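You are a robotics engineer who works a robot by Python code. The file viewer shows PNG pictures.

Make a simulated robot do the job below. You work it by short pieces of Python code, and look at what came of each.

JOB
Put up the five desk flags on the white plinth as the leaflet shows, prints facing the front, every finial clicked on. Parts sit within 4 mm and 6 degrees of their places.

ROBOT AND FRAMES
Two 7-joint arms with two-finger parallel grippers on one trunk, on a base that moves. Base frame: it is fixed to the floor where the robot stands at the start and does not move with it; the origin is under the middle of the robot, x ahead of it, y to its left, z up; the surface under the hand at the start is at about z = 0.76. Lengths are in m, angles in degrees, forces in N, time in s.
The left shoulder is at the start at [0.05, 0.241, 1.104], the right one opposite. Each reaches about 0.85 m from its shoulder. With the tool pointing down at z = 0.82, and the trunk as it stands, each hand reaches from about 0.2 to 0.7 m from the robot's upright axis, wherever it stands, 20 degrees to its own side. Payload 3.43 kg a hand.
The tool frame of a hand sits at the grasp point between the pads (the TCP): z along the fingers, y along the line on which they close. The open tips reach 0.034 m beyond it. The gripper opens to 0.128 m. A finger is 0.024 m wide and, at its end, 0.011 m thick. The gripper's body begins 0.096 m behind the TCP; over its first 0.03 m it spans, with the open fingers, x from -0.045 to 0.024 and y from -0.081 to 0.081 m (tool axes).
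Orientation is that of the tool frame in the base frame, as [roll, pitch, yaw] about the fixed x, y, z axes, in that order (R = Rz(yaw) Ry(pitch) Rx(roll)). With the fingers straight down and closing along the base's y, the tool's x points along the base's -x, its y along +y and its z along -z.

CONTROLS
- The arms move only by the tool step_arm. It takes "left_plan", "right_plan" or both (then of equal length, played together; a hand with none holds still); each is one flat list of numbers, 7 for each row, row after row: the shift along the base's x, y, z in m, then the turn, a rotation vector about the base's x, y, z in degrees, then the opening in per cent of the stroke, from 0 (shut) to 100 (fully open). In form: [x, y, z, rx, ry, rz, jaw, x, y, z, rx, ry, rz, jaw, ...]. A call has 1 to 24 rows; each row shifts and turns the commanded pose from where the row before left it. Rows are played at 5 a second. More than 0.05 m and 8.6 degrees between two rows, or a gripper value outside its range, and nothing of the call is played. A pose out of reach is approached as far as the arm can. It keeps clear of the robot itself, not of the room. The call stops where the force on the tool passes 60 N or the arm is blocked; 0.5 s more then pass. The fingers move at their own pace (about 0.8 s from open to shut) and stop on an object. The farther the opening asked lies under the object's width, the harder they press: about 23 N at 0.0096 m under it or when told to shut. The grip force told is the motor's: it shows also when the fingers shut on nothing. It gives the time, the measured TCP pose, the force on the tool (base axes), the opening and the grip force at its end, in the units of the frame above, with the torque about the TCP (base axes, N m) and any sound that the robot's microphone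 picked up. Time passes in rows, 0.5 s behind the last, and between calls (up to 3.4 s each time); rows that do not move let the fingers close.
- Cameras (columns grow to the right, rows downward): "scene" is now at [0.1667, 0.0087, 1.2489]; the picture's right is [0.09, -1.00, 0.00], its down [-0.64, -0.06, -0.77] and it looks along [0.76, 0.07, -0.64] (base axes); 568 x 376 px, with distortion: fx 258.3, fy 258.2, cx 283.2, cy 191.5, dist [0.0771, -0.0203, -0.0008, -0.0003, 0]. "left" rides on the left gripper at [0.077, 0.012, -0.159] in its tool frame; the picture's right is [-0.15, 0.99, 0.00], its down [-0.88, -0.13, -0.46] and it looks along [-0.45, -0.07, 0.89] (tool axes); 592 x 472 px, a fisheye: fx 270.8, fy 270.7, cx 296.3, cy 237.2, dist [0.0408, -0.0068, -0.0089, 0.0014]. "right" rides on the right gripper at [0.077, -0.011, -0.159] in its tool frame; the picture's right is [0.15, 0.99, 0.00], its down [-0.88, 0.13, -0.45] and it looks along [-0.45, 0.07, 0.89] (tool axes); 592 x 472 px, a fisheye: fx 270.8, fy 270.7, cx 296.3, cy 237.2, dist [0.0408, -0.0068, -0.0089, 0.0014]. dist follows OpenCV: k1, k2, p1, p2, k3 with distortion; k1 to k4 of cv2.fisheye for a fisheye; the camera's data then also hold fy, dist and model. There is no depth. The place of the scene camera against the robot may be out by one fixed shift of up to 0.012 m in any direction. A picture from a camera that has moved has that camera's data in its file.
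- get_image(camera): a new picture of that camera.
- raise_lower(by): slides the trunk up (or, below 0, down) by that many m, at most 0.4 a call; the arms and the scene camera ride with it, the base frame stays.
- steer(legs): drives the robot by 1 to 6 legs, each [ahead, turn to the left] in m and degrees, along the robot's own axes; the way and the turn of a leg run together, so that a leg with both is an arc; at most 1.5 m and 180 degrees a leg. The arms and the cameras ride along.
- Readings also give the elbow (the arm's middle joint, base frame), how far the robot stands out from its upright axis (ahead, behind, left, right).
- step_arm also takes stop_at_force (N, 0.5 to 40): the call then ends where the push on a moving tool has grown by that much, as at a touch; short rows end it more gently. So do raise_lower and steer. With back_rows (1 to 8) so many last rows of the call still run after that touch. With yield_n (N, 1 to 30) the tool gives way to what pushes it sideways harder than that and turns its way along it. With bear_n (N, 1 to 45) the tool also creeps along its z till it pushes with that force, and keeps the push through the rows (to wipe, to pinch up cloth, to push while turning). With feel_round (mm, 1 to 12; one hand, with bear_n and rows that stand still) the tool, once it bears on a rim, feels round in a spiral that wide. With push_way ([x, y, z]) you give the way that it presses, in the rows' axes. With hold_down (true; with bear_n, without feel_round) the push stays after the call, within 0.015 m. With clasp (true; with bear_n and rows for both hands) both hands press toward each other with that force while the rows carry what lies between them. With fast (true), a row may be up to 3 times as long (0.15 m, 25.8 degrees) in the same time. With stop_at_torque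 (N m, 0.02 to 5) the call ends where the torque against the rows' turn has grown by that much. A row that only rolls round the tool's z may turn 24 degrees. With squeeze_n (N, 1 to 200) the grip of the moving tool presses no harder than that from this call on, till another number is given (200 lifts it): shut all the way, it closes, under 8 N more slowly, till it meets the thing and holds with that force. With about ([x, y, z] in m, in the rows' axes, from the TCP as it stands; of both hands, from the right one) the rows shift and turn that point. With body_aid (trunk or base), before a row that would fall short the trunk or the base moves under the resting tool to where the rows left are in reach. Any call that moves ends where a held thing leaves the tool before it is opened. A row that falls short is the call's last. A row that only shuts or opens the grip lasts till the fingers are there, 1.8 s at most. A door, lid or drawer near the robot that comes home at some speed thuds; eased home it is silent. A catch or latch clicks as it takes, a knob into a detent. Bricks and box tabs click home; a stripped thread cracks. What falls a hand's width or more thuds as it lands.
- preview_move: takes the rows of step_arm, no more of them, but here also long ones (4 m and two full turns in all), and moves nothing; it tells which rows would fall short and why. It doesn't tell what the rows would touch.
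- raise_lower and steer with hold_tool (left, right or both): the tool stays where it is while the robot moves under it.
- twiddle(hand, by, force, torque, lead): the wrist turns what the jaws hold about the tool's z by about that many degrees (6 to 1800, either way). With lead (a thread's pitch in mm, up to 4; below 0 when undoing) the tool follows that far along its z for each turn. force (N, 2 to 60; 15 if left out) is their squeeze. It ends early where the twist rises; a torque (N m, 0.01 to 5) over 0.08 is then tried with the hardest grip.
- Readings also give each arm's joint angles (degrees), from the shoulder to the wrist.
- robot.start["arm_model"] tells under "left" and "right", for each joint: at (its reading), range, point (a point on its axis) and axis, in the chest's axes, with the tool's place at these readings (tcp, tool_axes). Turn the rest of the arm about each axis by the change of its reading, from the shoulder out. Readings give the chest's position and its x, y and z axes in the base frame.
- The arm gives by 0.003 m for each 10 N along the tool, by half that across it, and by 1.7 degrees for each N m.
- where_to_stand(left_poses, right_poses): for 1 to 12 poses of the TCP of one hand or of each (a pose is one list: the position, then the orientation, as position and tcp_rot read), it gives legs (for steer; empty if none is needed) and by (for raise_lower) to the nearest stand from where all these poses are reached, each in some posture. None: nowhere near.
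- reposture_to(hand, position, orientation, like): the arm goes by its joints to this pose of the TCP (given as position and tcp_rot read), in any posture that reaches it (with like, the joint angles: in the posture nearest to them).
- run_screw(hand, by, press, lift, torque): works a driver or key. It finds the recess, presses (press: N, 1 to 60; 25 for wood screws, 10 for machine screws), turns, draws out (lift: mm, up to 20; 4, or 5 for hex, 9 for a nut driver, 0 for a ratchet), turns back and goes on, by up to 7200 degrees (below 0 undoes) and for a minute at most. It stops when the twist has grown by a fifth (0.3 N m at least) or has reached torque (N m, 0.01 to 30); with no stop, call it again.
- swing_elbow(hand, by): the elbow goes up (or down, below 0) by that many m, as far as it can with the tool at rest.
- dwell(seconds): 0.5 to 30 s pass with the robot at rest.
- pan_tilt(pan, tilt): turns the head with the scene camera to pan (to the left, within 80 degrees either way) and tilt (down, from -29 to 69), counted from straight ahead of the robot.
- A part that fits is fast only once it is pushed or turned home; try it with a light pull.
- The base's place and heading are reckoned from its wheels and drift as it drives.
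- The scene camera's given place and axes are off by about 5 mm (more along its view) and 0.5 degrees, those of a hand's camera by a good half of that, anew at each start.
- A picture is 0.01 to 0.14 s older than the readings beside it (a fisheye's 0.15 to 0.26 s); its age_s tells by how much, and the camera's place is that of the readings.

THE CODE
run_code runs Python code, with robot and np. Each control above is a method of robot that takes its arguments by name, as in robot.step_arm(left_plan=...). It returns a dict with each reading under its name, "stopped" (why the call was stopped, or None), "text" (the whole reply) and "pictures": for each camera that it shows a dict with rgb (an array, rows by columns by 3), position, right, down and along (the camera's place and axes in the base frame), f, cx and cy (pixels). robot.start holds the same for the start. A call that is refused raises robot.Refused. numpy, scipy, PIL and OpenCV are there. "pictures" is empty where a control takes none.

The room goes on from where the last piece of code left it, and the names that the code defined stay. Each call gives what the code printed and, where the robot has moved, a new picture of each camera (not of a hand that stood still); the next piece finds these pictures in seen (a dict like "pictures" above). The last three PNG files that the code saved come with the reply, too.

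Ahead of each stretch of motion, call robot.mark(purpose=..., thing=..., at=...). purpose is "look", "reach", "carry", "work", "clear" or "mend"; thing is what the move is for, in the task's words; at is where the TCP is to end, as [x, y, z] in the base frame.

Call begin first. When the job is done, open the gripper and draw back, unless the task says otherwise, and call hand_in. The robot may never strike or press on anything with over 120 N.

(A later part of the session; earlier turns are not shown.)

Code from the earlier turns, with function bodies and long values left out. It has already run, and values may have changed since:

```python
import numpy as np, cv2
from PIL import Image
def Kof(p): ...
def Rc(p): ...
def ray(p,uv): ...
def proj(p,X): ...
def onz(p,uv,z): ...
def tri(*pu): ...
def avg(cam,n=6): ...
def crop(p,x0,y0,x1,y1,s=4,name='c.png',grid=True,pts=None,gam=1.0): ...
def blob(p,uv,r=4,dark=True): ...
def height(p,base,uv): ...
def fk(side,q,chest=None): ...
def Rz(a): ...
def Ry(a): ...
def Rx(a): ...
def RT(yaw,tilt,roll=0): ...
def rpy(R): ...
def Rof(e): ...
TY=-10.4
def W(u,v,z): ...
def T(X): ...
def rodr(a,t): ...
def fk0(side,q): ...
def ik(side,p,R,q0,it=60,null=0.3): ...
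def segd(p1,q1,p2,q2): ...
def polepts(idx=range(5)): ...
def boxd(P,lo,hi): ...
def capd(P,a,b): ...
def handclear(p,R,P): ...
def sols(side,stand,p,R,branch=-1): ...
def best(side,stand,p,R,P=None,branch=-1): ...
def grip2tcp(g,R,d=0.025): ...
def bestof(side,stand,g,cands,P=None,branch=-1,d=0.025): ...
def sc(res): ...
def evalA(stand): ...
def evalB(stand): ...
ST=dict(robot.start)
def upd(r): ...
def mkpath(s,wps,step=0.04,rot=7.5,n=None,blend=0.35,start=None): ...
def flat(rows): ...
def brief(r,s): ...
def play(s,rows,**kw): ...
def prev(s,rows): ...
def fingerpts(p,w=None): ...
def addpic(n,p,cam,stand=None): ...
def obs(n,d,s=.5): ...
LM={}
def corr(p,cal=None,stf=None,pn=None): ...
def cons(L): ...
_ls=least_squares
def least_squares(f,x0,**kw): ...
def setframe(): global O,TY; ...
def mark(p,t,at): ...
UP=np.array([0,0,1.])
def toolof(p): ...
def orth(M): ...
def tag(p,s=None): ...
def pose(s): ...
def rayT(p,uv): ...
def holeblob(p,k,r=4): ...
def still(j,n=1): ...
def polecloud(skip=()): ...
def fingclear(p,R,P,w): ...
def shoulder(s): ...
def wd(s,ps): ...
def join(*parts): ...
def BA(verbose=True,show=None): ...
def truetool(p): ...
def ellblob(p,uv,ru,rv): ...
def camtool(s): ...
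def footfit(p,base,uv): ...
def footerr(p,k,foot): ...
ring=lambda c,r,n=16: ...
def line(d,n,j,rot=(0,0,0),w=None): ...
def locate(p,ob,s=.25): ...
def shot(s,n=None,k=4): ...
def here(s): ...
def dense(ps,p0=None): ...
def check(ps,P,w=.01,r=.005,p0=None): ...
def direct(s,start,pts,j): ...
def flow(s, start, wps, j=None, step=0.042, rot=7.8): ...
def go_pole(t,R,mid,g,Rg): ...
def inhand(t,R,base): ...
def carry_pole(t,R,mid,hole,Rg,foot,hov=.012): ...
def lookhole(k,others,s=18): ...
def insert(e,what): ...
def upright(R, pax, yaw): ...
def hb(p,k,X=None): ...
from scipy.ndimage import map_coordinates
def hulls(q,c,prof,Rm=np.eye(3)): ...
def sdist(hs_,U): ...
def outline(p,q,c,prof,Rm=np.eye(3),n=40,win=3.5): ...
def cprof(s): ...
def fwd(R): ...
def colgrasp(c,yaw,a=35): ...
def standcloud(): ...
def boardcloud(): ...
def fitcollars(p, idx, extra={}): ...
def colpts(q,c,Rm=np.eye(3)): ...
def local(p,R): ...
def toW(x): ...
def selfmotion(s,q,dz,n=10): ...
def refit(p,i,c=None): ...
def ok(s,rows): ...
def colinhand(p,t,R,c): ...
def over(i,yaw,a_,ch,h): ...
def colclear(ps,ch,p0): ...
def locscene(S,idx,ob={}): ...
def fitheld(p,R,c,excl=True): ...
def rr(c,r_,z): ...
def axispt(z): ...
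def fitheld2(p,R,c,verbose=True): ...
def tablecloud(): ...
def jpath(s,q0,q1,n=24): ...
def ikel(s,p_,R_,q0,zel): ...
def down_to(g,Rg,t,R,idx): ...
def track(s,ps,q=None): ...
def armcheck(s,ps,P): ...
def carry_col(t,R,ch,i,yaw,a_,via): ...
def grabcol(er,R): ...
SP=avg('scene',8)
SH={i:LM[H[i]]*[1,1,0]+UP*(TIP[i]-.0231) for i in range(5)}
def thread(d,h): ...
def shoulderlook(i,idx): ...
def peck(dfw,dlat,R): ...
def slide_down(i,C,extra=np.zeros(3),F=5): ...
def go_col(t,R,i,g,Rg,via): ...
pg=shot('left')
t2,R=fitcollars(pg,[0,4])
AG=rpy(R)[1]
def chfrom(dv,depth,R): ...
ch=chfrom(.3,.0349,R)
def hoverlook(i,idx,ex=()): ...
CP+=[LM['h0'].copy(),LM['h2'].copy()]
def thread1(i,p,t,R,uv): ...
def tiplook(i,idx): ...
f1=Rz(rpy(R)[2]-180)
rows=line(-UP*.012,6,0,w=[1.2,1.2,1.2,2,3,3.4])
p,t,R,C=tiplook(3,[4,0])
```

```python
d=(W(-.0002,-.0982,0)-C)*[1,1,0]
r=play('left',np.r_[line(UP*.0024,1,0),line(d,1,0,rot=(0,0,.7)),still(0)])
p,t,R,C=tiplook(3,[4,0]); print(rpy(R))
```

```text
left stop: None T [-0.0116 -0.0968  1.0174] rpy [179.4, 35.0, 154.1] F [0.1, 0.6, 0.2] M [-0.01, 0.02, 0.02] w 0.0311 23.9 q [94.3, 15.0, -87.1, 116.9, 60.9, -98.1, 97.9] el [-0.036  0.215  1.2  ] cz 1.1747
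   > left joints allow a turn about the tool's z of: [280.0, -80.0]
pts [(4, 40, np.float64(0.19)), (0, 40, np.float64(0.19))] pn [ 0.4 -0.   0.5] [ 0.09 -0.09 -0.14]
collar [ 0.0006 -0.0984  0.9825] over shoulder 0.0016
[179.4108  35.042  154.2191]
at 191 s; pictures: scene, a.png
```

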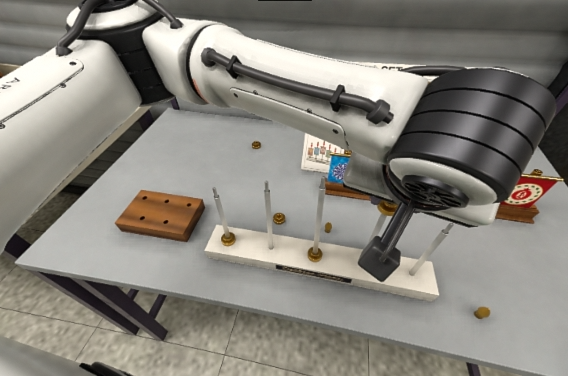

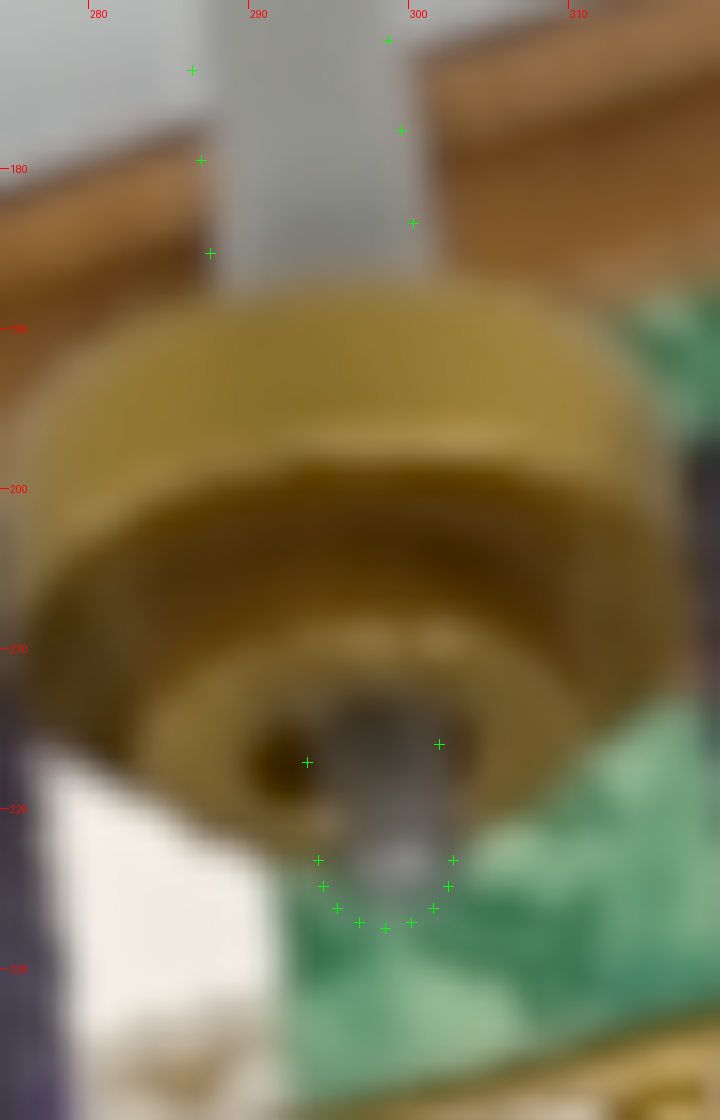

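```python
r=play('left',np.r_[line(f1[:,1]*.0008-f1[:,0]*.0012,1,0),still(0)])
p,t,R,C=tiplook(3,[4,0])
```

```text
left stop: None T [-0.0125 -0.0956  1.0192] rpy [179.5, 35.2, 154.2] F [0.4, 0.2, -0.4] M [0.02, -0.01, -0.04] w 0.0311 22.9 q [94.3, 15.1, -87.1, 117.3, 60.9, -98.3, 98.1] el [-0.036  0.215  1.2  ] cz 1.1747
   > left joints allow a turn about the tool's z of: [280.0, -80.0]
pts [(4, 40, np.float64(0.13)), (0, 40, np.float64(0.14))] pn [-0.4 -0.1  0.4] [-0.04  0.01 -0.05]
collar [-0.0001 -0.0974  0.9832] over shoulder 0.0023
at 191 s; pictures: scene, a.png
```

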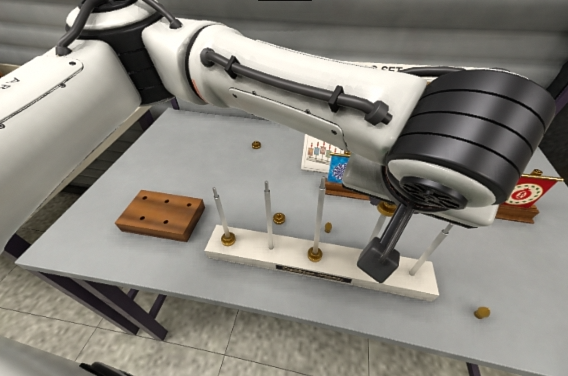

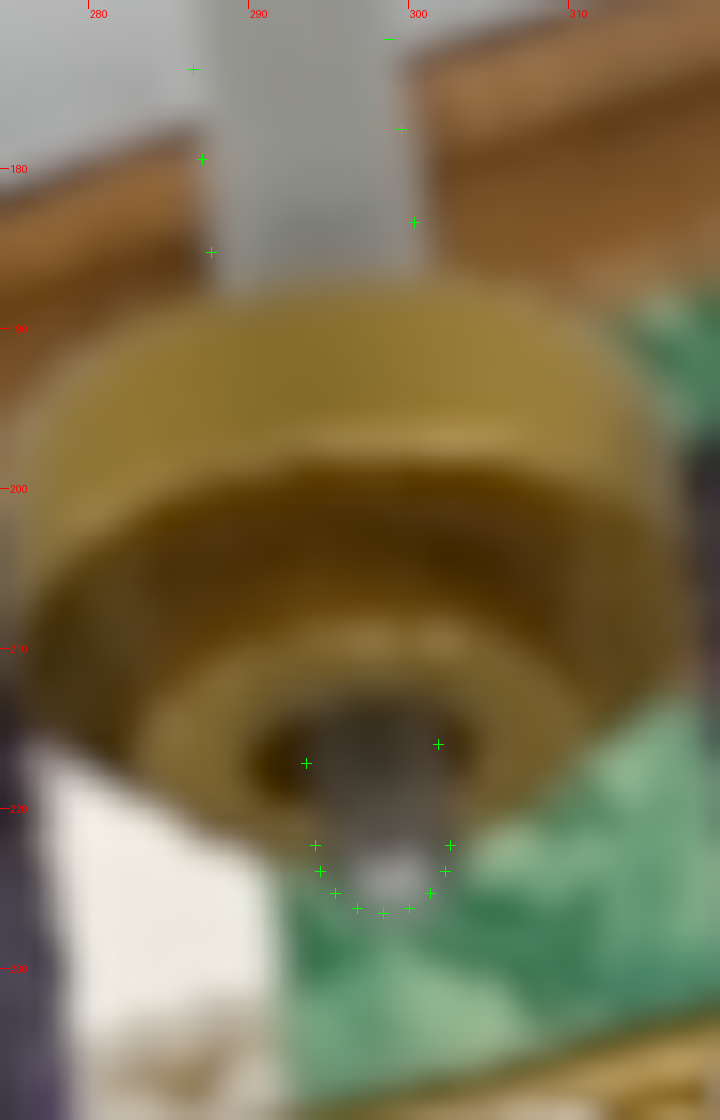

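```python
rows=np.r_[line(f1[:,1]*.0005,1,0),line(-UP*.012,7,0,w=[1,1,1,1,2,3,3])]
r=play('left',rows,stop_at_force=3)
p,t,R,C=tiplook(3,[4,0])
```

```text
left stop: None T [-0.0122 -0.0951  1.0054] rpy [179.4, 35.2, 154.2] F [0.2, -0.4, 0.7] M [-0.02, 0.03, 0.02] w 0.0311 23.2 q [93.0, 15.2, -88.3, 117.6, 59.2, -97.6, 98.8] el [-0.031  0.217  1.191] cz 1.1747
   > left joints allow a turn about the tool's z of: [280.0, -80.0]
pts [(4, 40, np.float64(0.12)), (0, 40, np.float64(0.13))] pn [-0.1  0.  -0.2] [ 0.02 -0.16 -0.08]
collar [ 0.0001 -0.0966  0.9707] over shoulder -0.0102
at 193 s; pictures: scene, left, a.png
```

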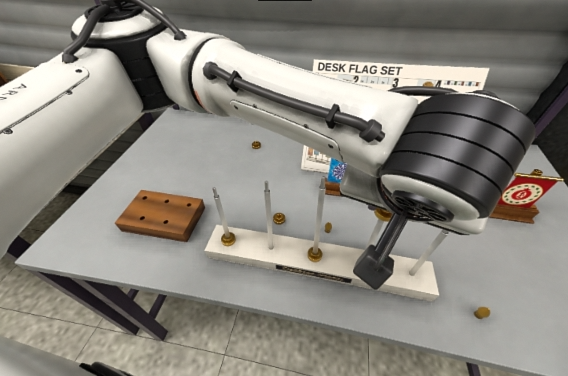

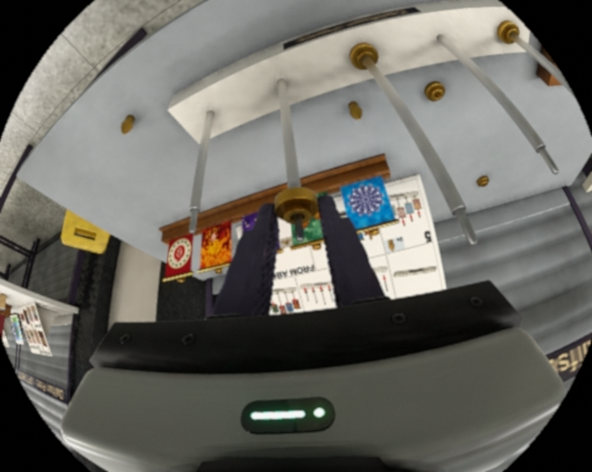

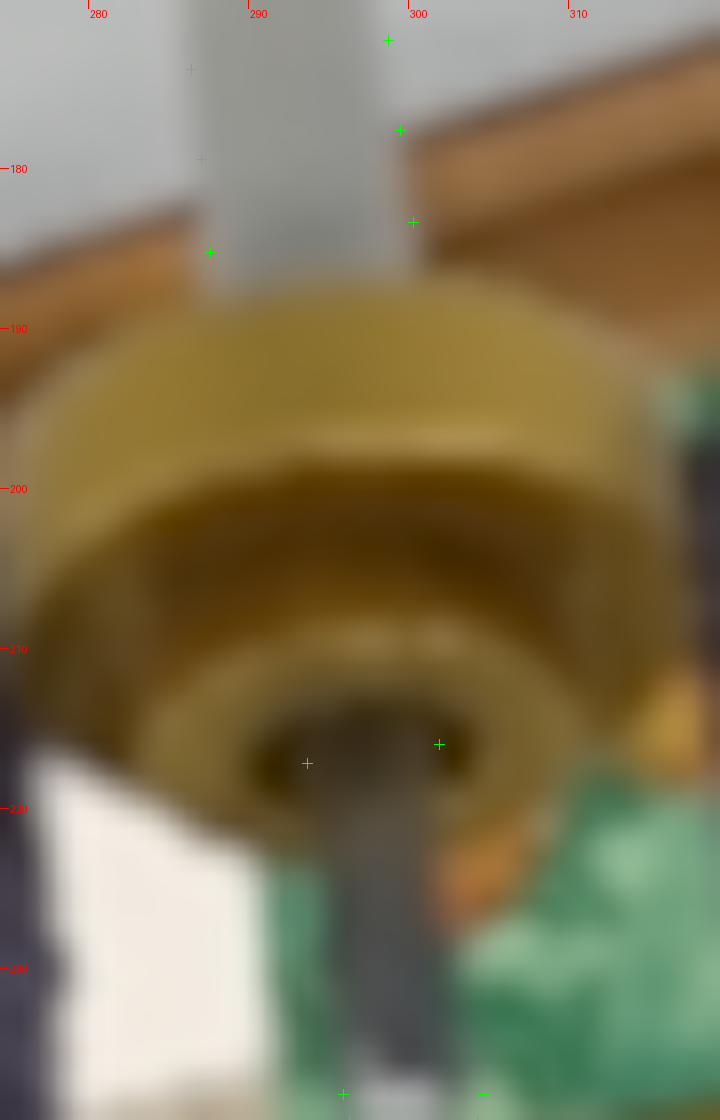

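```python
r=slide_down(3,C+R[:,1]*0,R[:,1]*.001,F=4)
p=shot('left'); t,R=fitcollars(p,[4,6]); C=t+R@ch; print(T(C),rpy(R))
crop(p,240,150,355,265,8,'a.png',gam=.8)
for yaw,a_ in((-15,43),(-15,46),(-5,43)):
    g,Rg=colgrasp(CP[0],yaw,a_); g=g-UP*.0005
    rows,ps=go_col(t,R,3,g,Rg,[(W(.09,-.03,1.10),RT(TY-15,37)),(W(.17,.14,1.06),RT(TY-15,40)),(W(.36,.245,.95),Rg)])
    print(yaw,a_,prev('left',np.r_[rows,line(-UP*.024,1,40)])); c1=check(ps,np.r_[polecloud(),boardcloud()],w=.051,p0=(t,R)); print(wd('left',ps+[(g,Rg)])[-3:]); c2=armcheck('left',ps+[(g,Rg)],polecloud())
```

```text
left stop: stopped in row 9 (left hand): the force on the tool changed by as much as was asked; the commanded pose now lies on the row's line, as far along as the tool got T [-0.0124 -0.0962  0.8312] rpy [179.5, 35.2, 154.2] F [0.0, 0.3, 0.3] M [-0.04, 0.0, -0.01] w 0.0311 22.9 q [76.1, 13.4, -106.1, 109.8, 35.6, -85.2, 105.1] el [-0.044  0.211  1.102] cz 1.1774
   > left joints allow a turn about the tool's z of: [190.0, -130.0]
   > stopped in row 9 (left hand): the force on the tool changed by as much as was asked; the commanded pose now lies on the row's line, as far along as the tool got
pts [(4, 36, np.float64(0.43)), (6, 35, np.float64(0.71))] pn [-0.7 -1.3 -0.5] [-0.03 -0.05 -0.01]
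[ 0.0008 -0.099   0.7967] [179.5363  35.1057 154.3833]
-15 43 every row is in reach
hand clear 0.013 at 0.0, finger clear 0.019 at 1.2, rows 25
[0.595 0.595 0.602]
arm clear 0.057 at 0.0 end q [ 64.  31. -74.  27.  87. -30. -13.] elbow [-0.065  0.309  1.064]
-15 46 every row is in reach
hand clear 0.013 at 0.0, finger clear 0.019 at 1.2, rows 25
[0.589 0.589 0.597]
arm clear 0.057 at 0.0 end q [ 63.  34. -75.  33.  86. -25.  -9.] elbow [-0.072  0.324  1.06 ]
-5 43 every row is in reach
hand clear 0.013 at 0.0, finger clear 0.019 at 1.2, rows 25
[0.588 0.588 0.595]
arm clear 0.057 at 0.0 end q [ 66.  32. -81.  34.  67. -29.  20.] elbow [-0.064  0.312  1.068]
at 201 s; pictures: scene, left, a.png
```

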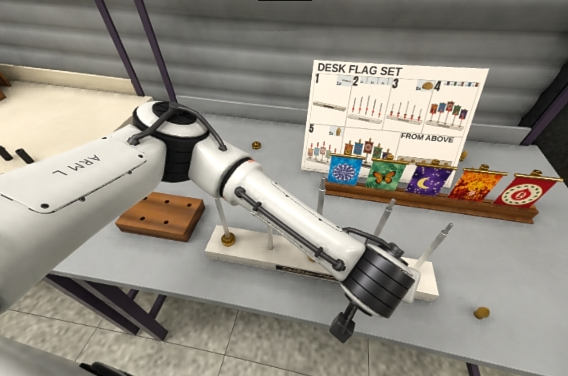

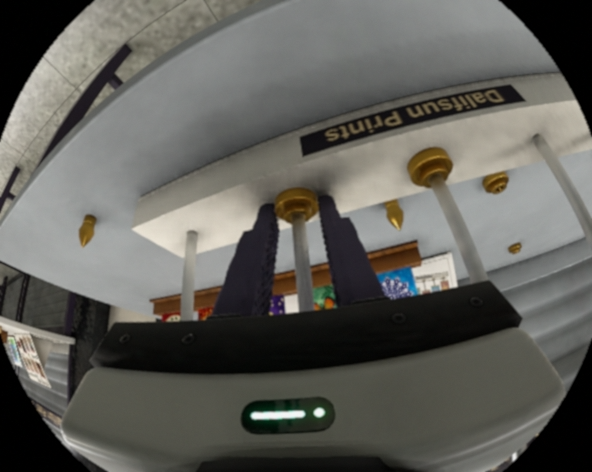

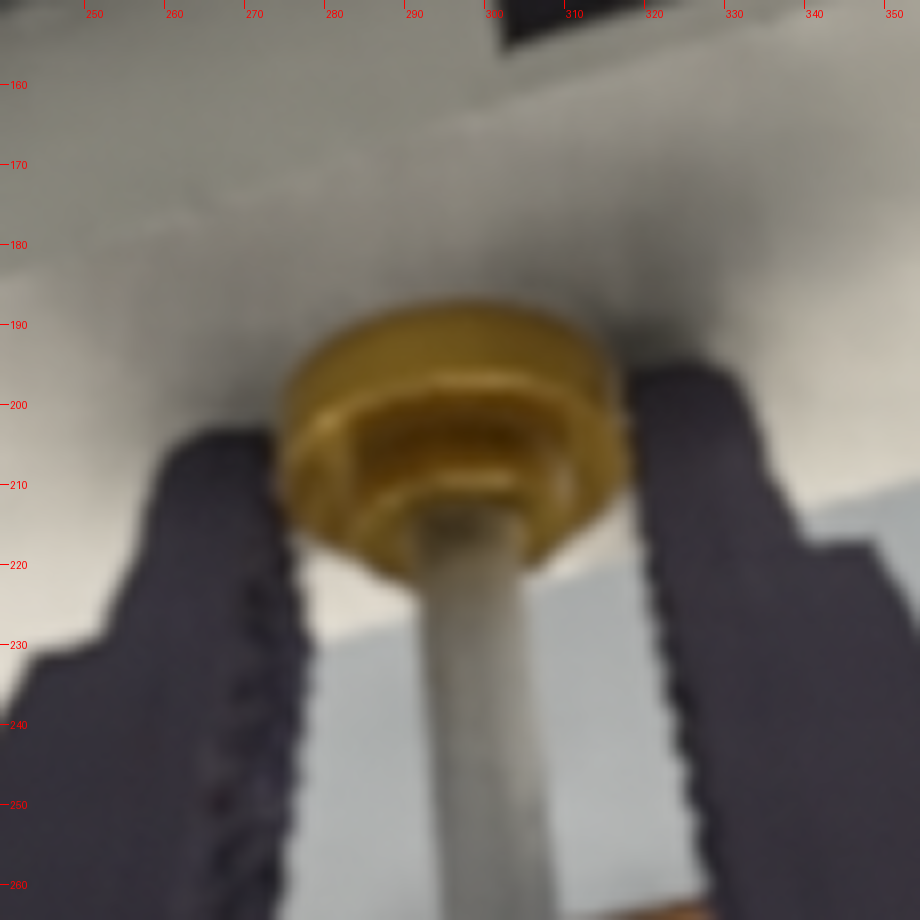

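```python
g,Rg=colgrasp(CP[0],-10,44); g=g-UP*.0005
rows,ps=go_col(t,R,3,g,Rg,[(W(.09,-.03,1.10),RT(TY-15,37)),(W(.18,.14,1.05),RT(TY-13,40)),(W(.34,.245,.93),Rg)])
ok('left',np.r_[rows,line(-UP*.025,1,40)]); c1=check(ps,np.r_[polecloud(),boardcloud()],w=.051,p0=(t,R)); c2=armcheck('left',ps[6:]+[(g,Rg)],polecloud())
assert c1>.011 and c2>.03
mark('clear','collar',ps[1][0]); r=play('left',line(UP*.001,1,40))
mark('reach','collar',g); r=play('left',rows)
p=shot('left'); t,R=fitcollars(p,[0]); print((g-t)@Rz(rpy(R)[2]-180)*1000,rpy(R),rpy(Rg))
crop(p,0,120,300,330,5,'a.png',gam=.8)
```

```text
hand clear 0.013 at 0.0, finger clear 0.019 at 5.0, rows 25
arm clear 0.076 at 19.8 end q [ 65.  33. -80.  34.  77. -27.   7.] elbow [-0.067  0.318  1.067]
left stop: None T [-0.0124 -0.0962  0.8312] rpy [179.5, 35.2, 154.2] F [0.4, -0.1, 0.0] M [0.0, 0.01, 0.0] w 0.051 0.0 q [76.1, 13.4, -106.1, 109.8, 35.6, -85.2, 105.1] el [-0.044  0.211  1.102] cz 1.1774
   > left joints allow a turn about the tool's z of: [190.0, -130.0]
left stop: None T [0.372  0.2455 0.8173] rpy [179.9, 43.9, 158.3] F [0.3, 0.3, 1.2] M [0.03, -0.01, -0.01] w 0.051 0.0 q [68.8, 36.9, -85.6, 39.8, 76.9, -28.3, 11.8] el [-0.067  0.334  1.08 ] cz 1.1746
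   > left joints allow a turn about the tool's z of: [180.0, -160.0]
pts [(0, 29, np.float64(0.19))] pn [-0.   1.1 -0.9] [ 0.05 -0.09 -0.03]
[  1.42    -0.2982 -23.0941] [179.9621  43.837  158.3794] [180.      44.     158.6871]
at 208 s; pictures: scene, left, a.png
```

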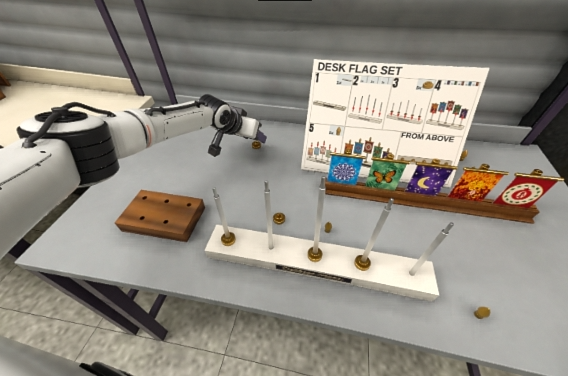

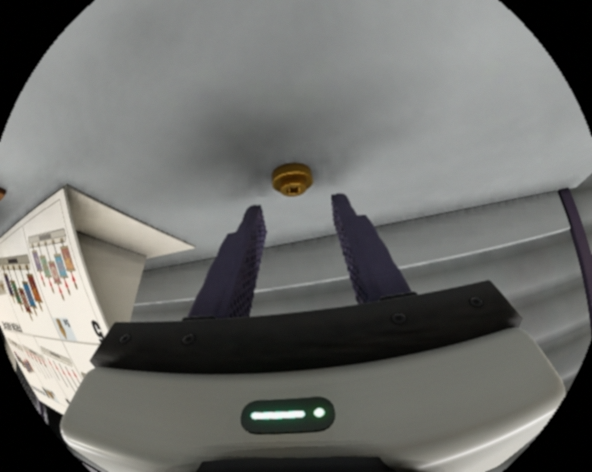

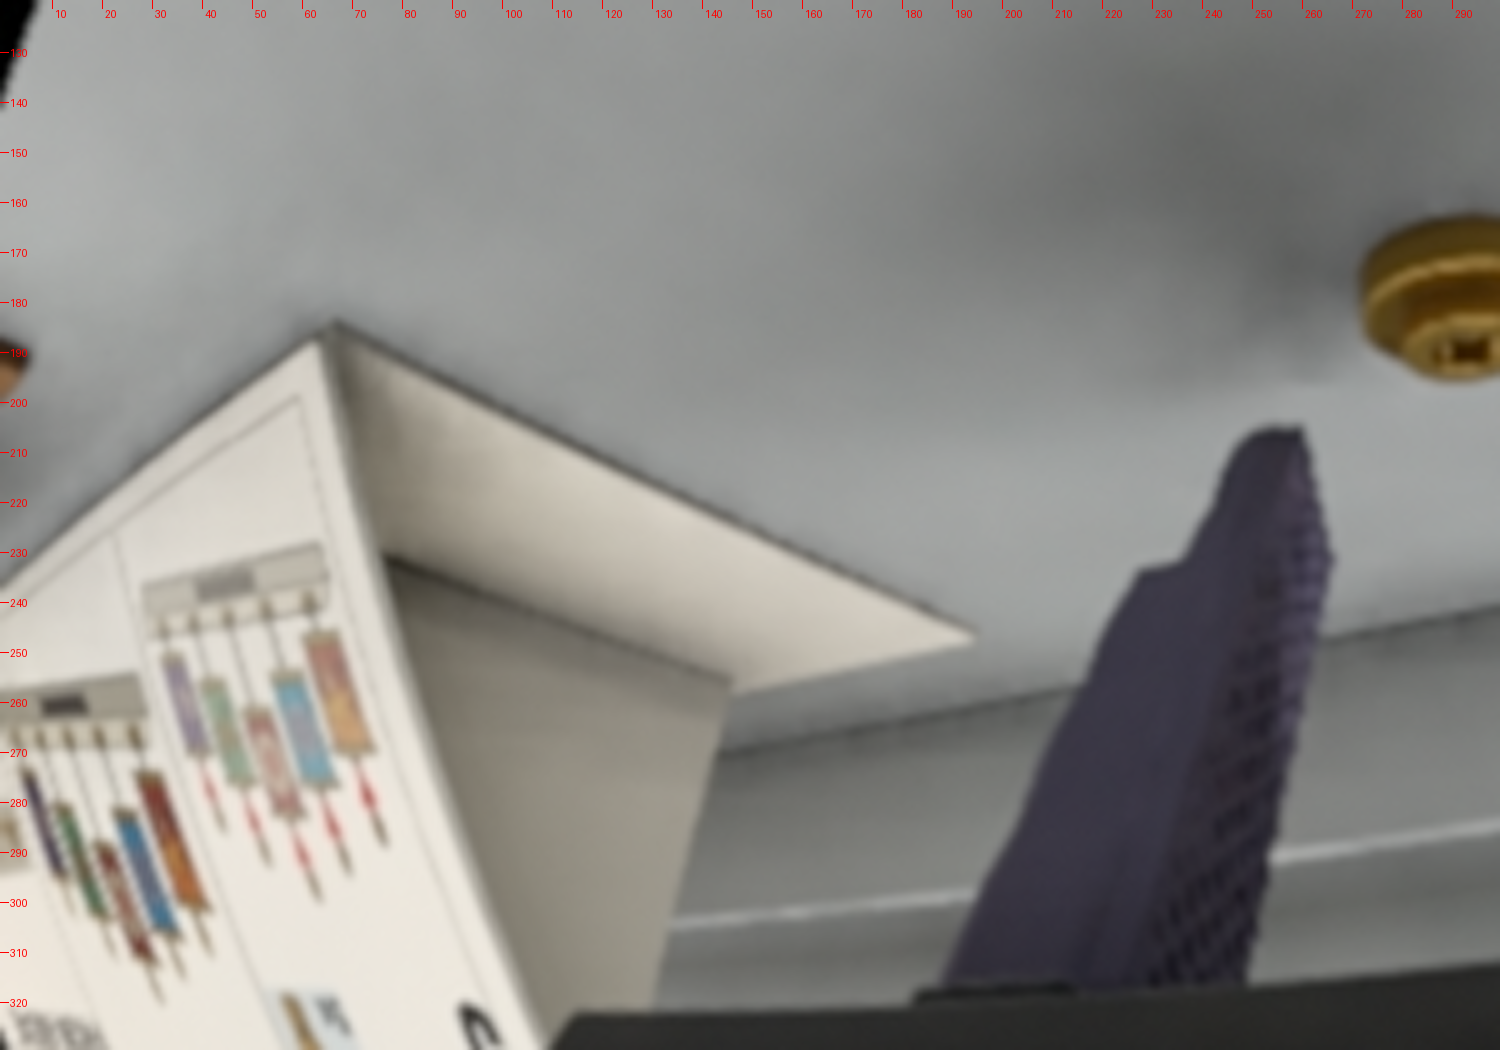

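```python
p,t,R,er=down_to(g,Rg,t,R,[0])
crop(p,260,170,335,235,10,'a.png',gam=.7,pts=np.r_[colpts(corr(p),CP[0])])
```

```text
left stop: None T [0.372  0.2457 0.7941] rpy [179.9, 43.8, 158.7] F [0.0, 0.0, 0.3] M [0.02, -0.01, -0.02] w 0.051 0.1 q [66.4, 33.2, -83.7, 33.3, 79.6, -26.2, 7.0] el [-0.067  0.32   1.072] cz 1.1746
   > left joints allow a turn about the tool's z of: [180.0, -170.0]
pts [(0, 22, np.float64(0.17))] pn [-0.4  0.7  0.1] [ 0.01 -0.01 -0.09]
[0.561  0.2221 0.1499] [179.9243  43.8036 158.8056] [180.      44.     158.6871]
at 209 s; pictures: scene, left, a.png
```

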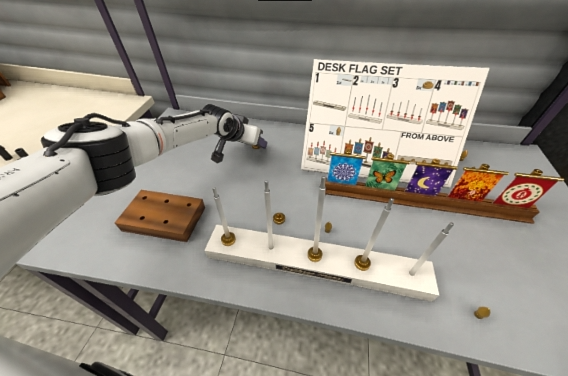

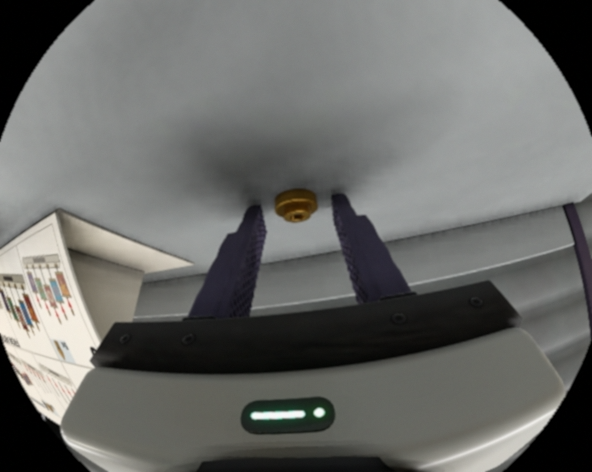

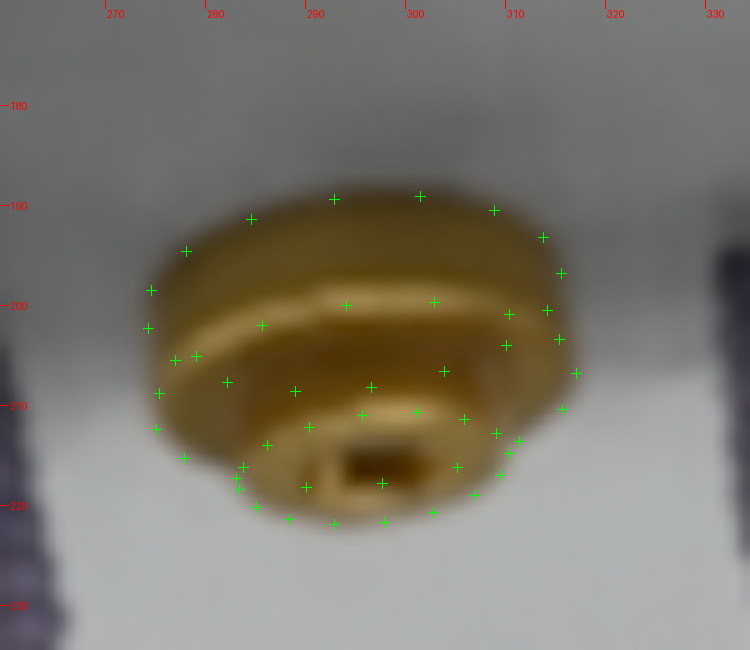

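```python
d=-UP*.0007+fwd(R)*.0004
mark('reach','collar',t+d); r=play('left',np.r_[line(d,1,32),still(0)])
assert .029<ST['left_grip_width']<.033
pg=shot('left'); t2,R=fitcollars(pg,[0]); ch=(CP[0]+fwd(R)*.001-t2)@R; ch[1]=.0004; AG=rpy(R)[1]; print(ch,AG,ch@R.T@UP)
rows,ps=carry_col(t2,R,ch,4,-15,AG,[(W(.31,.235,.97),RT(TY-12,AG)),(W(.15,.06,1.09),RT(TY-15,AG)),(W(.03,-.16,1.075),RT(TY-15,AG))])
ok('left',np.r_[rows,line(-UP*.18,4,0)]); c1=check(ps,np.r_[polecloud(),boardcloud()],w=.031,p0=(t2,R)); print(wd('left',ps),colclear(ps,ch,(t2,R)))
c2=armcheck('left',ps,polecloud()); armcheck('left',ps+[(ps[-1][0]-UP*z,ps[-1][1]) for z in(.05,.1,.15,.18)],polecloud())
assert c1>.011 and c2>.03
mark('carry','collar',ps[-1][0]); r=play('left',rows)
CP+=[LM['h3'].copy()]
p,t,R=hoverlook(4,[4,6,7])
```

```text
left stop: None T [0.374  0.2462 0.7931] rpy [179.8, 43.8, 158.8] F [1.0, 0.2, -0.3] M [0.0, -0.02, 0.04] w 0.0286 22.5 q [66.3, 32.7, -83.3, 32.2, 80.3, -26.1, 5.8] el [-0.065  0.316  1.068] cz 1.1746
   > left joints allow a turn about the tool's z of: [180.0, -170.0]
Traceback (most recent call last):
  File "code101", line 4, in <module>
    assert .029<ST['left_grip_width']<.033
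           ^^^^^^^^^^^^^^^^^^^^^^^^^^^^^^^
AssertionError
at 210 s; pictures: scene, left
```

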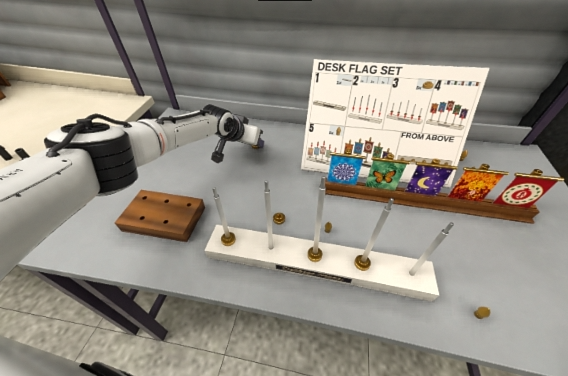

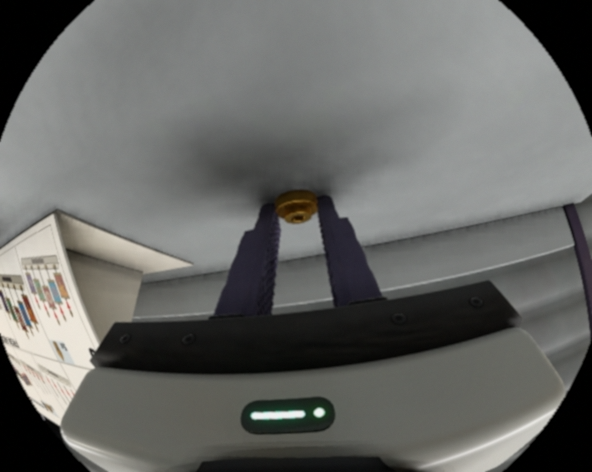

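```python
pg=shot('left'); t2,R=fitcollars(pg,[0]); print((CP[0]-t2)@R, T(t2), T(pg['tp']))
crop(pg,260,170,335,235,10,'a.png',gam=.7,pts=np.r_[colpts(corr(pg),CP[0])])
crop(p,260,170,335,235,10,'b.png',gam=.7)
```

```text
pts [(0, 15, np.float64(0.26))] pn [-1.3 -0.3 -0.8] [ 0.09 -0.    0.03]
[0.0109 0.0001 0.0343] [0.3743 0.2447 0.7932] [0.3755 0.2451 0.7941]
at 210 s; pictures: a.png, b.png
```

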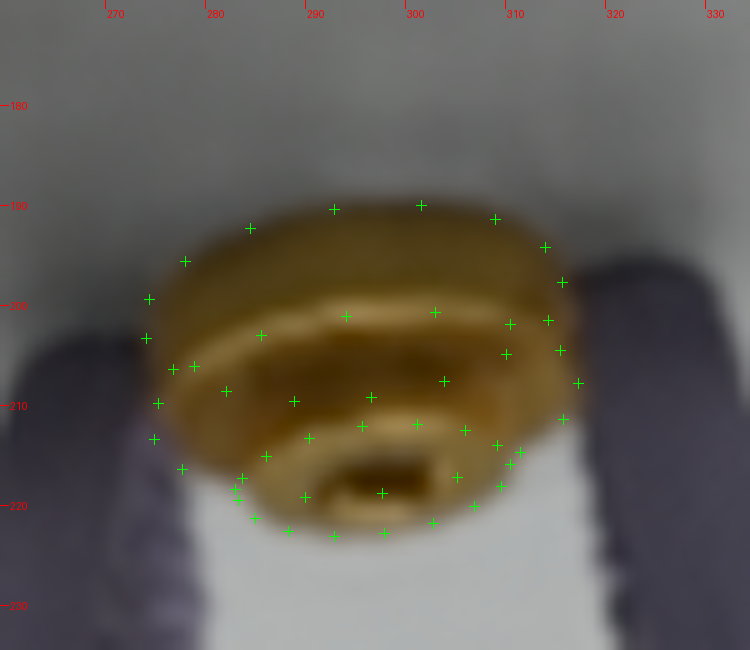

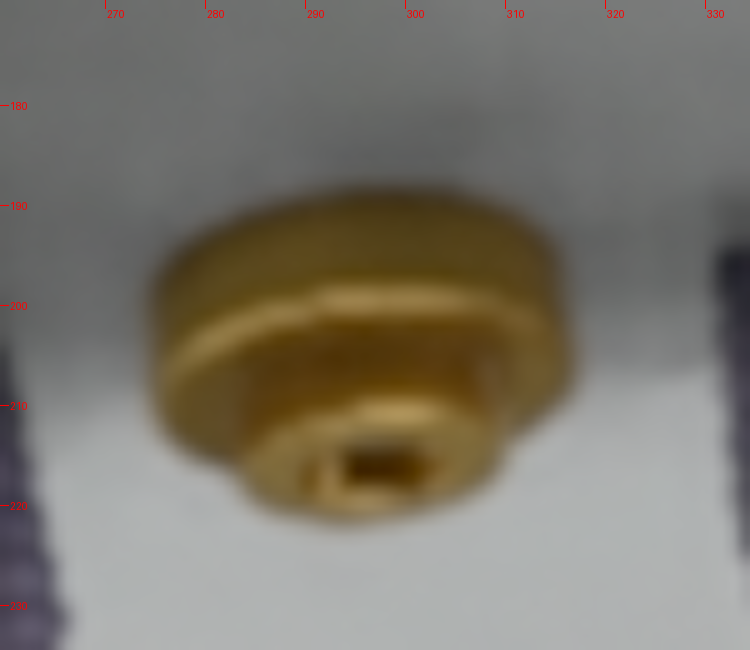

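```python
ch=(CP[0]+fwd(R)*.001-t2)@R; ch[1]=.0004; AG=rpy(R)[1]; print(ch,AG,ch@R.T@UP)
rows,ps=carry_col(t2,R,ch,4,-15,AG,[(W(.31,.235,.97),RT(TY-12,AG)),(W(.15,.06,1.09),RT(TY-15,AG)),(W(.03,-.16,1.075),RT(TY-15,AG))])
ok('left',np.r_[rows,line(-UP*.18,4,0)]); c1=check(ps,np.r_[polecloud(),boardcloud()],w=.031,p0=(t2,R)); print(wd('left',ps),colclear(ps,ch,(t2,R)))
c2=armcheck('left',ps,polecloud()); armcheck('left',ps+[(ps[-1][0]-UP*z,ps[-1][1]) for z in(.05,.1,.15,.18)],polecloud())
assert c1>.011 and c2>.03
mark('carry','collar',ps[-1][0]); r=play('left',rows)
CP+=[LM['h3'].copy()]
p,t,R=hoverlook(4,[4,6,7])
```

```text
[0.0101 0.0004 0.035 ] 43.82577320429888 -0.0322674192544326
hand clear 0.082 at 2.5, finger clear 0.012 at 21.2, rows 22
[0.592 0.583 0.554 0.53  0.504 0.477 0.451 0.426 0.404 0.387 0.373 0.364 0.362 0.365 0.374 0.387 0.403 0.408 0.411 0.41  0.41  0.41 ] 0.00649999999999995
arm clear 0.078 at 0.0 end q [ 93.  -2. -92. 103.  50. -98. 101.] elbow [-0.049  0.123  1.19 ]
arm clear 0.045 at 25.8 end q [  76.   -5. -111.   94.   32.  -85.  111.] elbow [-0.064  0.112  1.095]
left stop: None T [-0.0156 -0.1918  1.0076] rpy [179.8, 44.0, 153.4] F [-0.8, 0.4, -0.7] M [0.02, -0.02, -0.03] w 0.0286 23.1 q [93.7, -2.3, -92.7, 103.1, 50.0, -96.7, 102.0] el [-0.052  0.122  1.193] cz 1.1745
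   > left joints allow a turn about the tool's z of: [270.0, -100.0]
pts [(4, 17, np.float64(0.28)), (6, 34, np.float64(0.51)), (7, 36, np.float64(0.2))] pn [ 1.3 -0.5 -0.2] [ 0.04 -0.05 -0.11]
model shoulder px [290.679  168.3139]
at 214 s; pictures: scene, left, a.png
```

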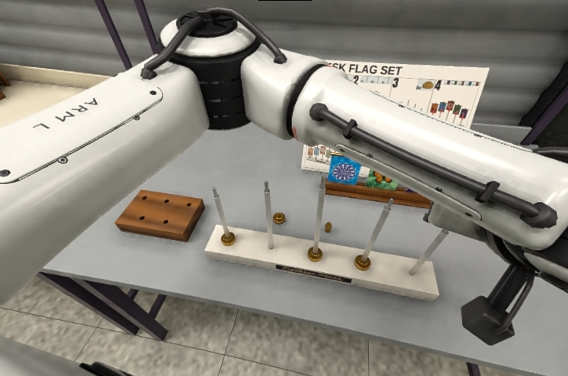

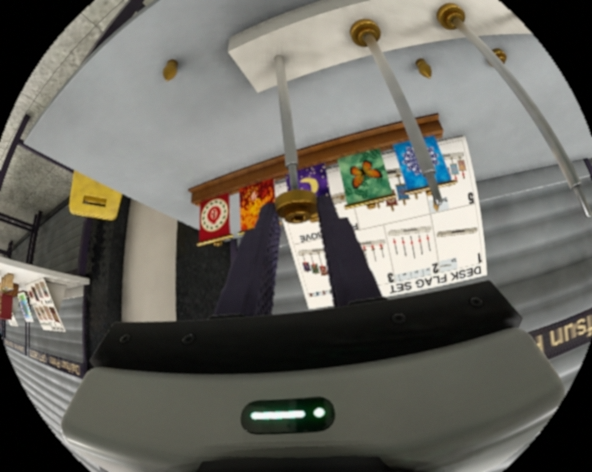

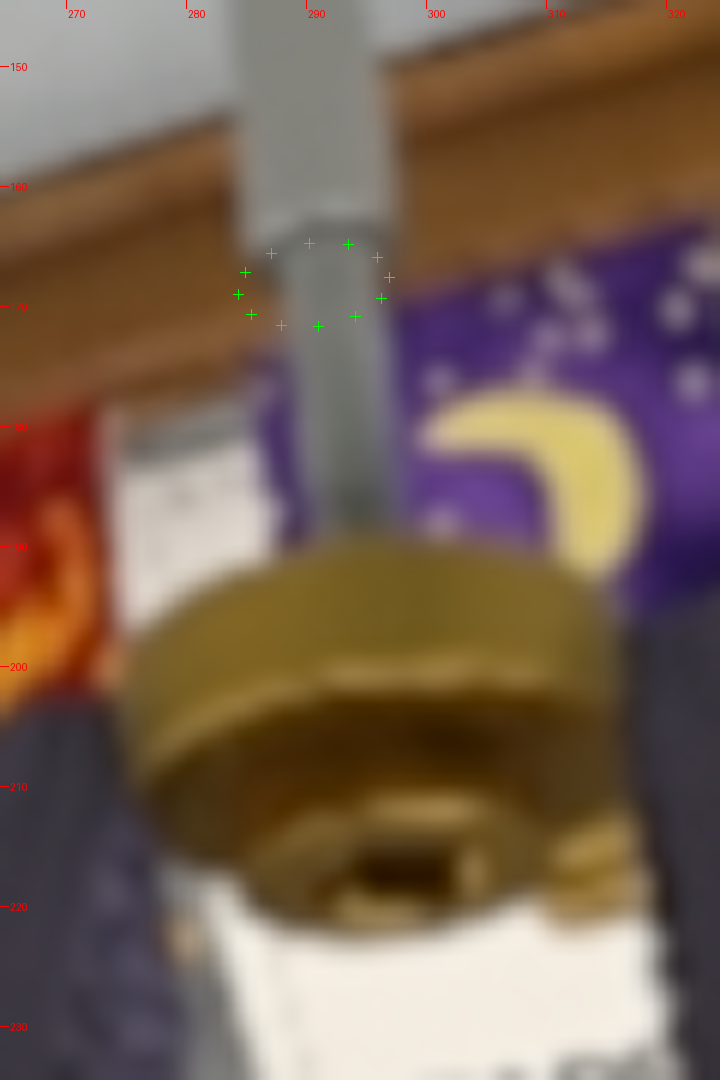

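```python
p=shot('left'); pr=shot('right',k=6)
crop(p,215,10,400,110,8,'b.png',pts=proj(corr(p),[LM[k] for k in('pFR','pBR','h4','h3')]),gam=.9)
t,R=here('left'); C=t+R@ch; print(T(C))
uv=proj(corr(pr),SH[4]).astype(int); print(uv)
crop(pr,uv[0]-40,uv[1]-30,uv[0]+45,uv[1]+30,14,'a.png',pts=proj(corr(pr),[SH[4],SH[4]+UP*.023,C,SH[4]-UP*.04]),gam=.8)
```

```text
[ 0.0003 -0.1957  0.9756]
[510 122]
at 214 s; pictures: b.png, a.png
```

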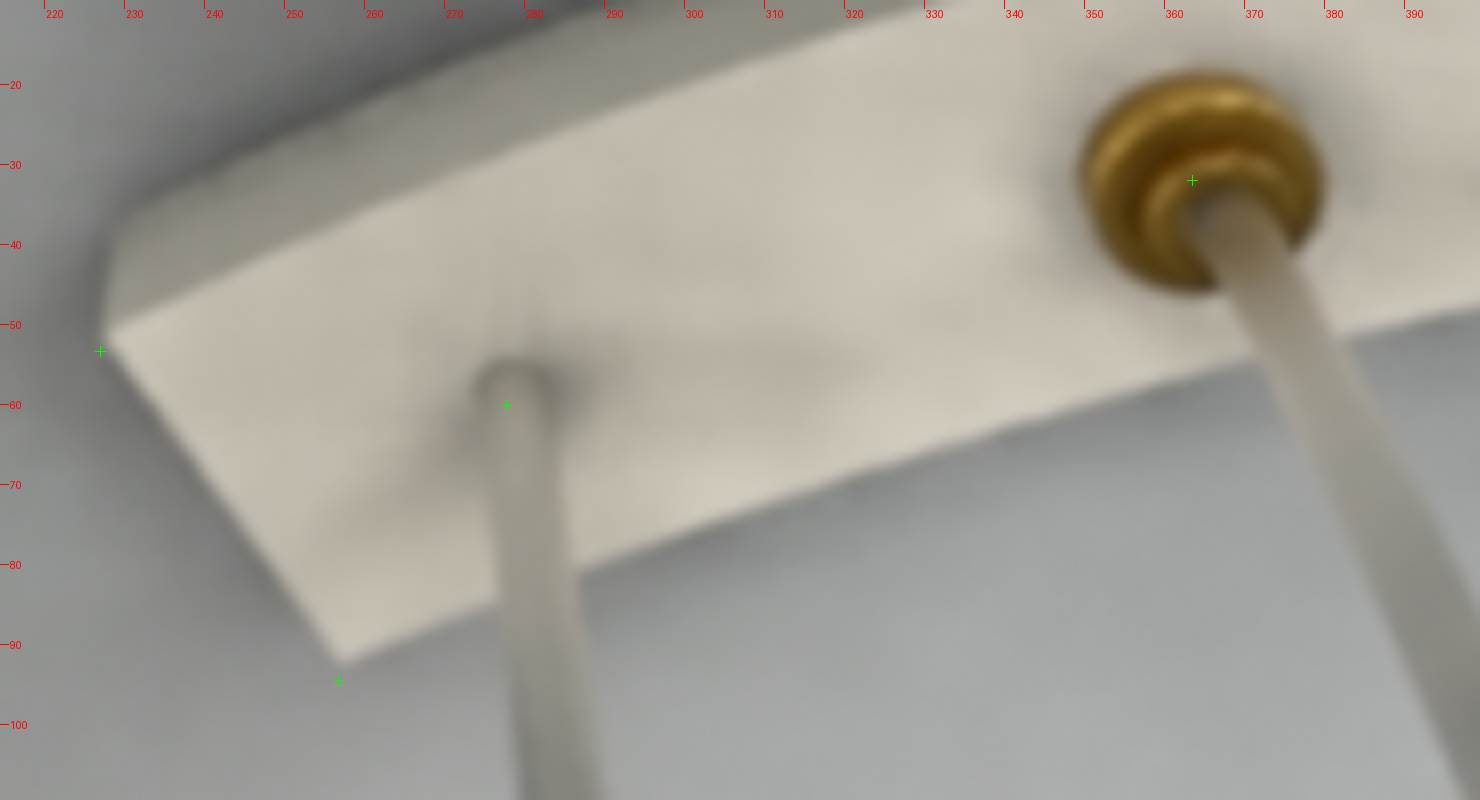

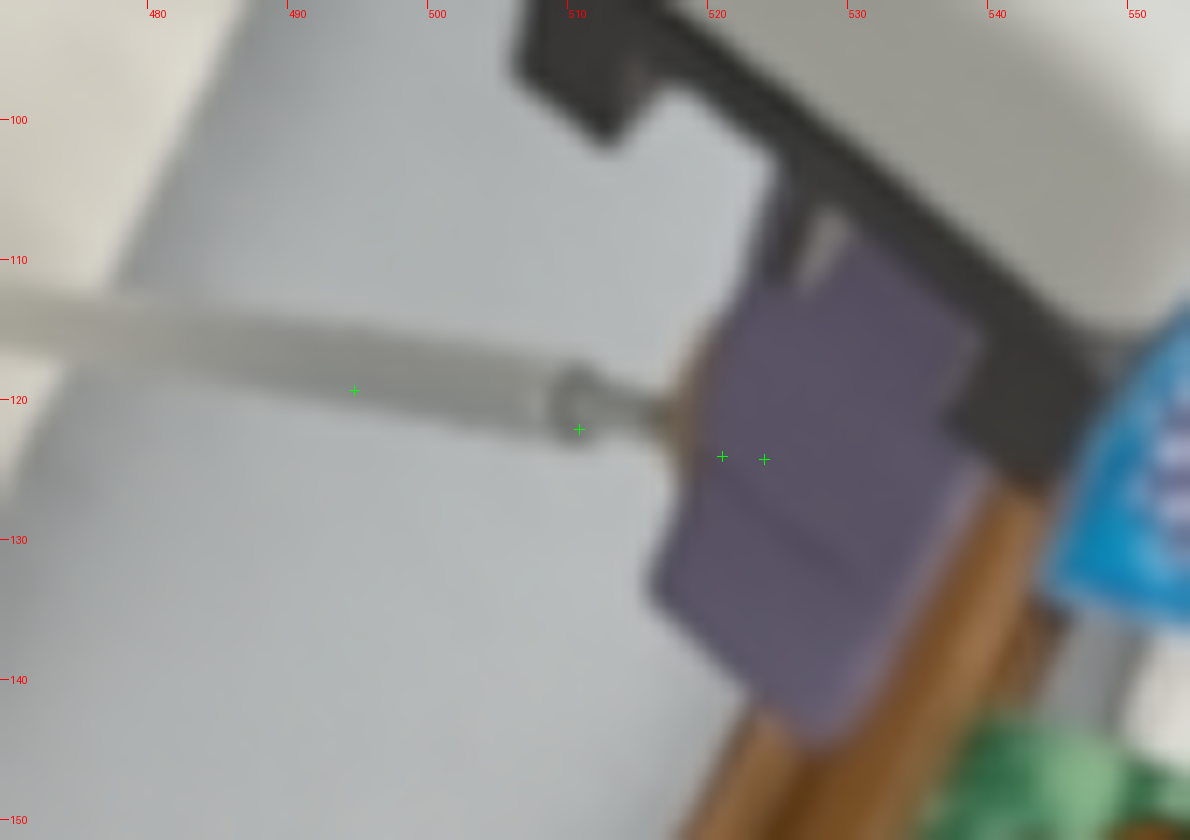

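```python
Sn=avg('scene',8);tag(Sn,'scene');addpic('S60',Sn,'scene')
def shiftat(A,B,uv,r=7):
    a=np.asarray(A['rgb'],np.float32).mean(2);b=np.asarray(B['rgb'],np.float32).mean(2);u,v=int(uv[0]),int(uv[1])
    yy,xx=np.mgrid[v-r:v+r+1,u-r:u+r+1]; ta=a[yy,xx].ravel()
    f=lambda x:(map_coordinates(b,[yy.ravel()+x[1],xx.ravel()+x[0]],order=3)*x[2]+x[3]-ta)
    return _ls(f,[0.1,0.1,1,0]).x[:2].round(2)
for n,uv in dict(pFL=(204,250),pBL=(215,224),pFR=(438,295),plateL=(276,265),plateR=(350,280),c4=(278,217),stand=(187,240),standL=(116,221),fin=(328,226),edge=(15,263)).items(): print(n,shiftat(SP,Sn,uv))
print(SP['position'],Sn['position'],ST['robot x, y, heading'])
```

```text
pFL [0.11 0.36]
pBL [0.1  0.12]
pFR [-0.04  0.2 ]
plateL [-0.    0.25]
plateR [-0.04  0.22]
c4 [0.03 0.41]
stand [0.18 0.19]
standL [0.14 0.14]
fin [-0.04  0.25]
edge [0.1 0.1]
[0.2616 0.128  1.306 ] [0.2615 0.1279 1.3074] [0.1087, 0.1587, -24.6]
at 214 s; pictures: none, as the robot has not moved
```

```python
import inspect
print(list(LM.keys())); print({k:T(v).round(4) for k,v in LM.items() if k in('pFR','pBR','h4','h3','pFL','pBL')})
p=shot('left',k=6); print(p['name'])
Image.fromarray(np.clip(p['rgb'],0,255).astype(np.uint8)).resize((1184,944),Image.BICUBIC).save('b.png')
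crop(p,210,30,330,120,9,'c.png',pts=proj(corr(p),[LM[k] for k in('pFR','pBR','h4')]),gam=.8)
crop(p,265,145,325,235,12,'a.png',pts=proj(corr(p),ring(SH[4],.005,12)),gam=.8)
print(proj(corr(p),[LM[k] for k in('pFR','pBR','h4')]))
```

```text
['bA', 'bB', 'bC', 'bD', 'bE', 'h0', 'h1', 'h2', 'h3', 'h4', 'pBL', 'pBR', 'pFL', 'pFR', 'rL', 'rR', 'sBL', 'sBR', 'sFL', 'sFR', 'tA', 'tB', 'tC', 'tD', 'tE']
{'h3': array([ 0.    , -0.0982,  0.7966]), 'h4': array([-0.    , -0.1965,  0.7966]), 'pBL': array([0.035 , 0.2406, 0.7966]), 'pBR': array([ 0.0355, -0.2409,  0.7966]), 'pFL': array([-0.0351,  0.2406,  0.7965]), 'pFR': array([-0.035 , -0.2403,  0.7965])}
L74
[[227.1011  53.464 ]
 [256.7624  94.6089]
 [277.8291  60.1582]]
at 214 s; pictures: b.png, c.png, a.png
```

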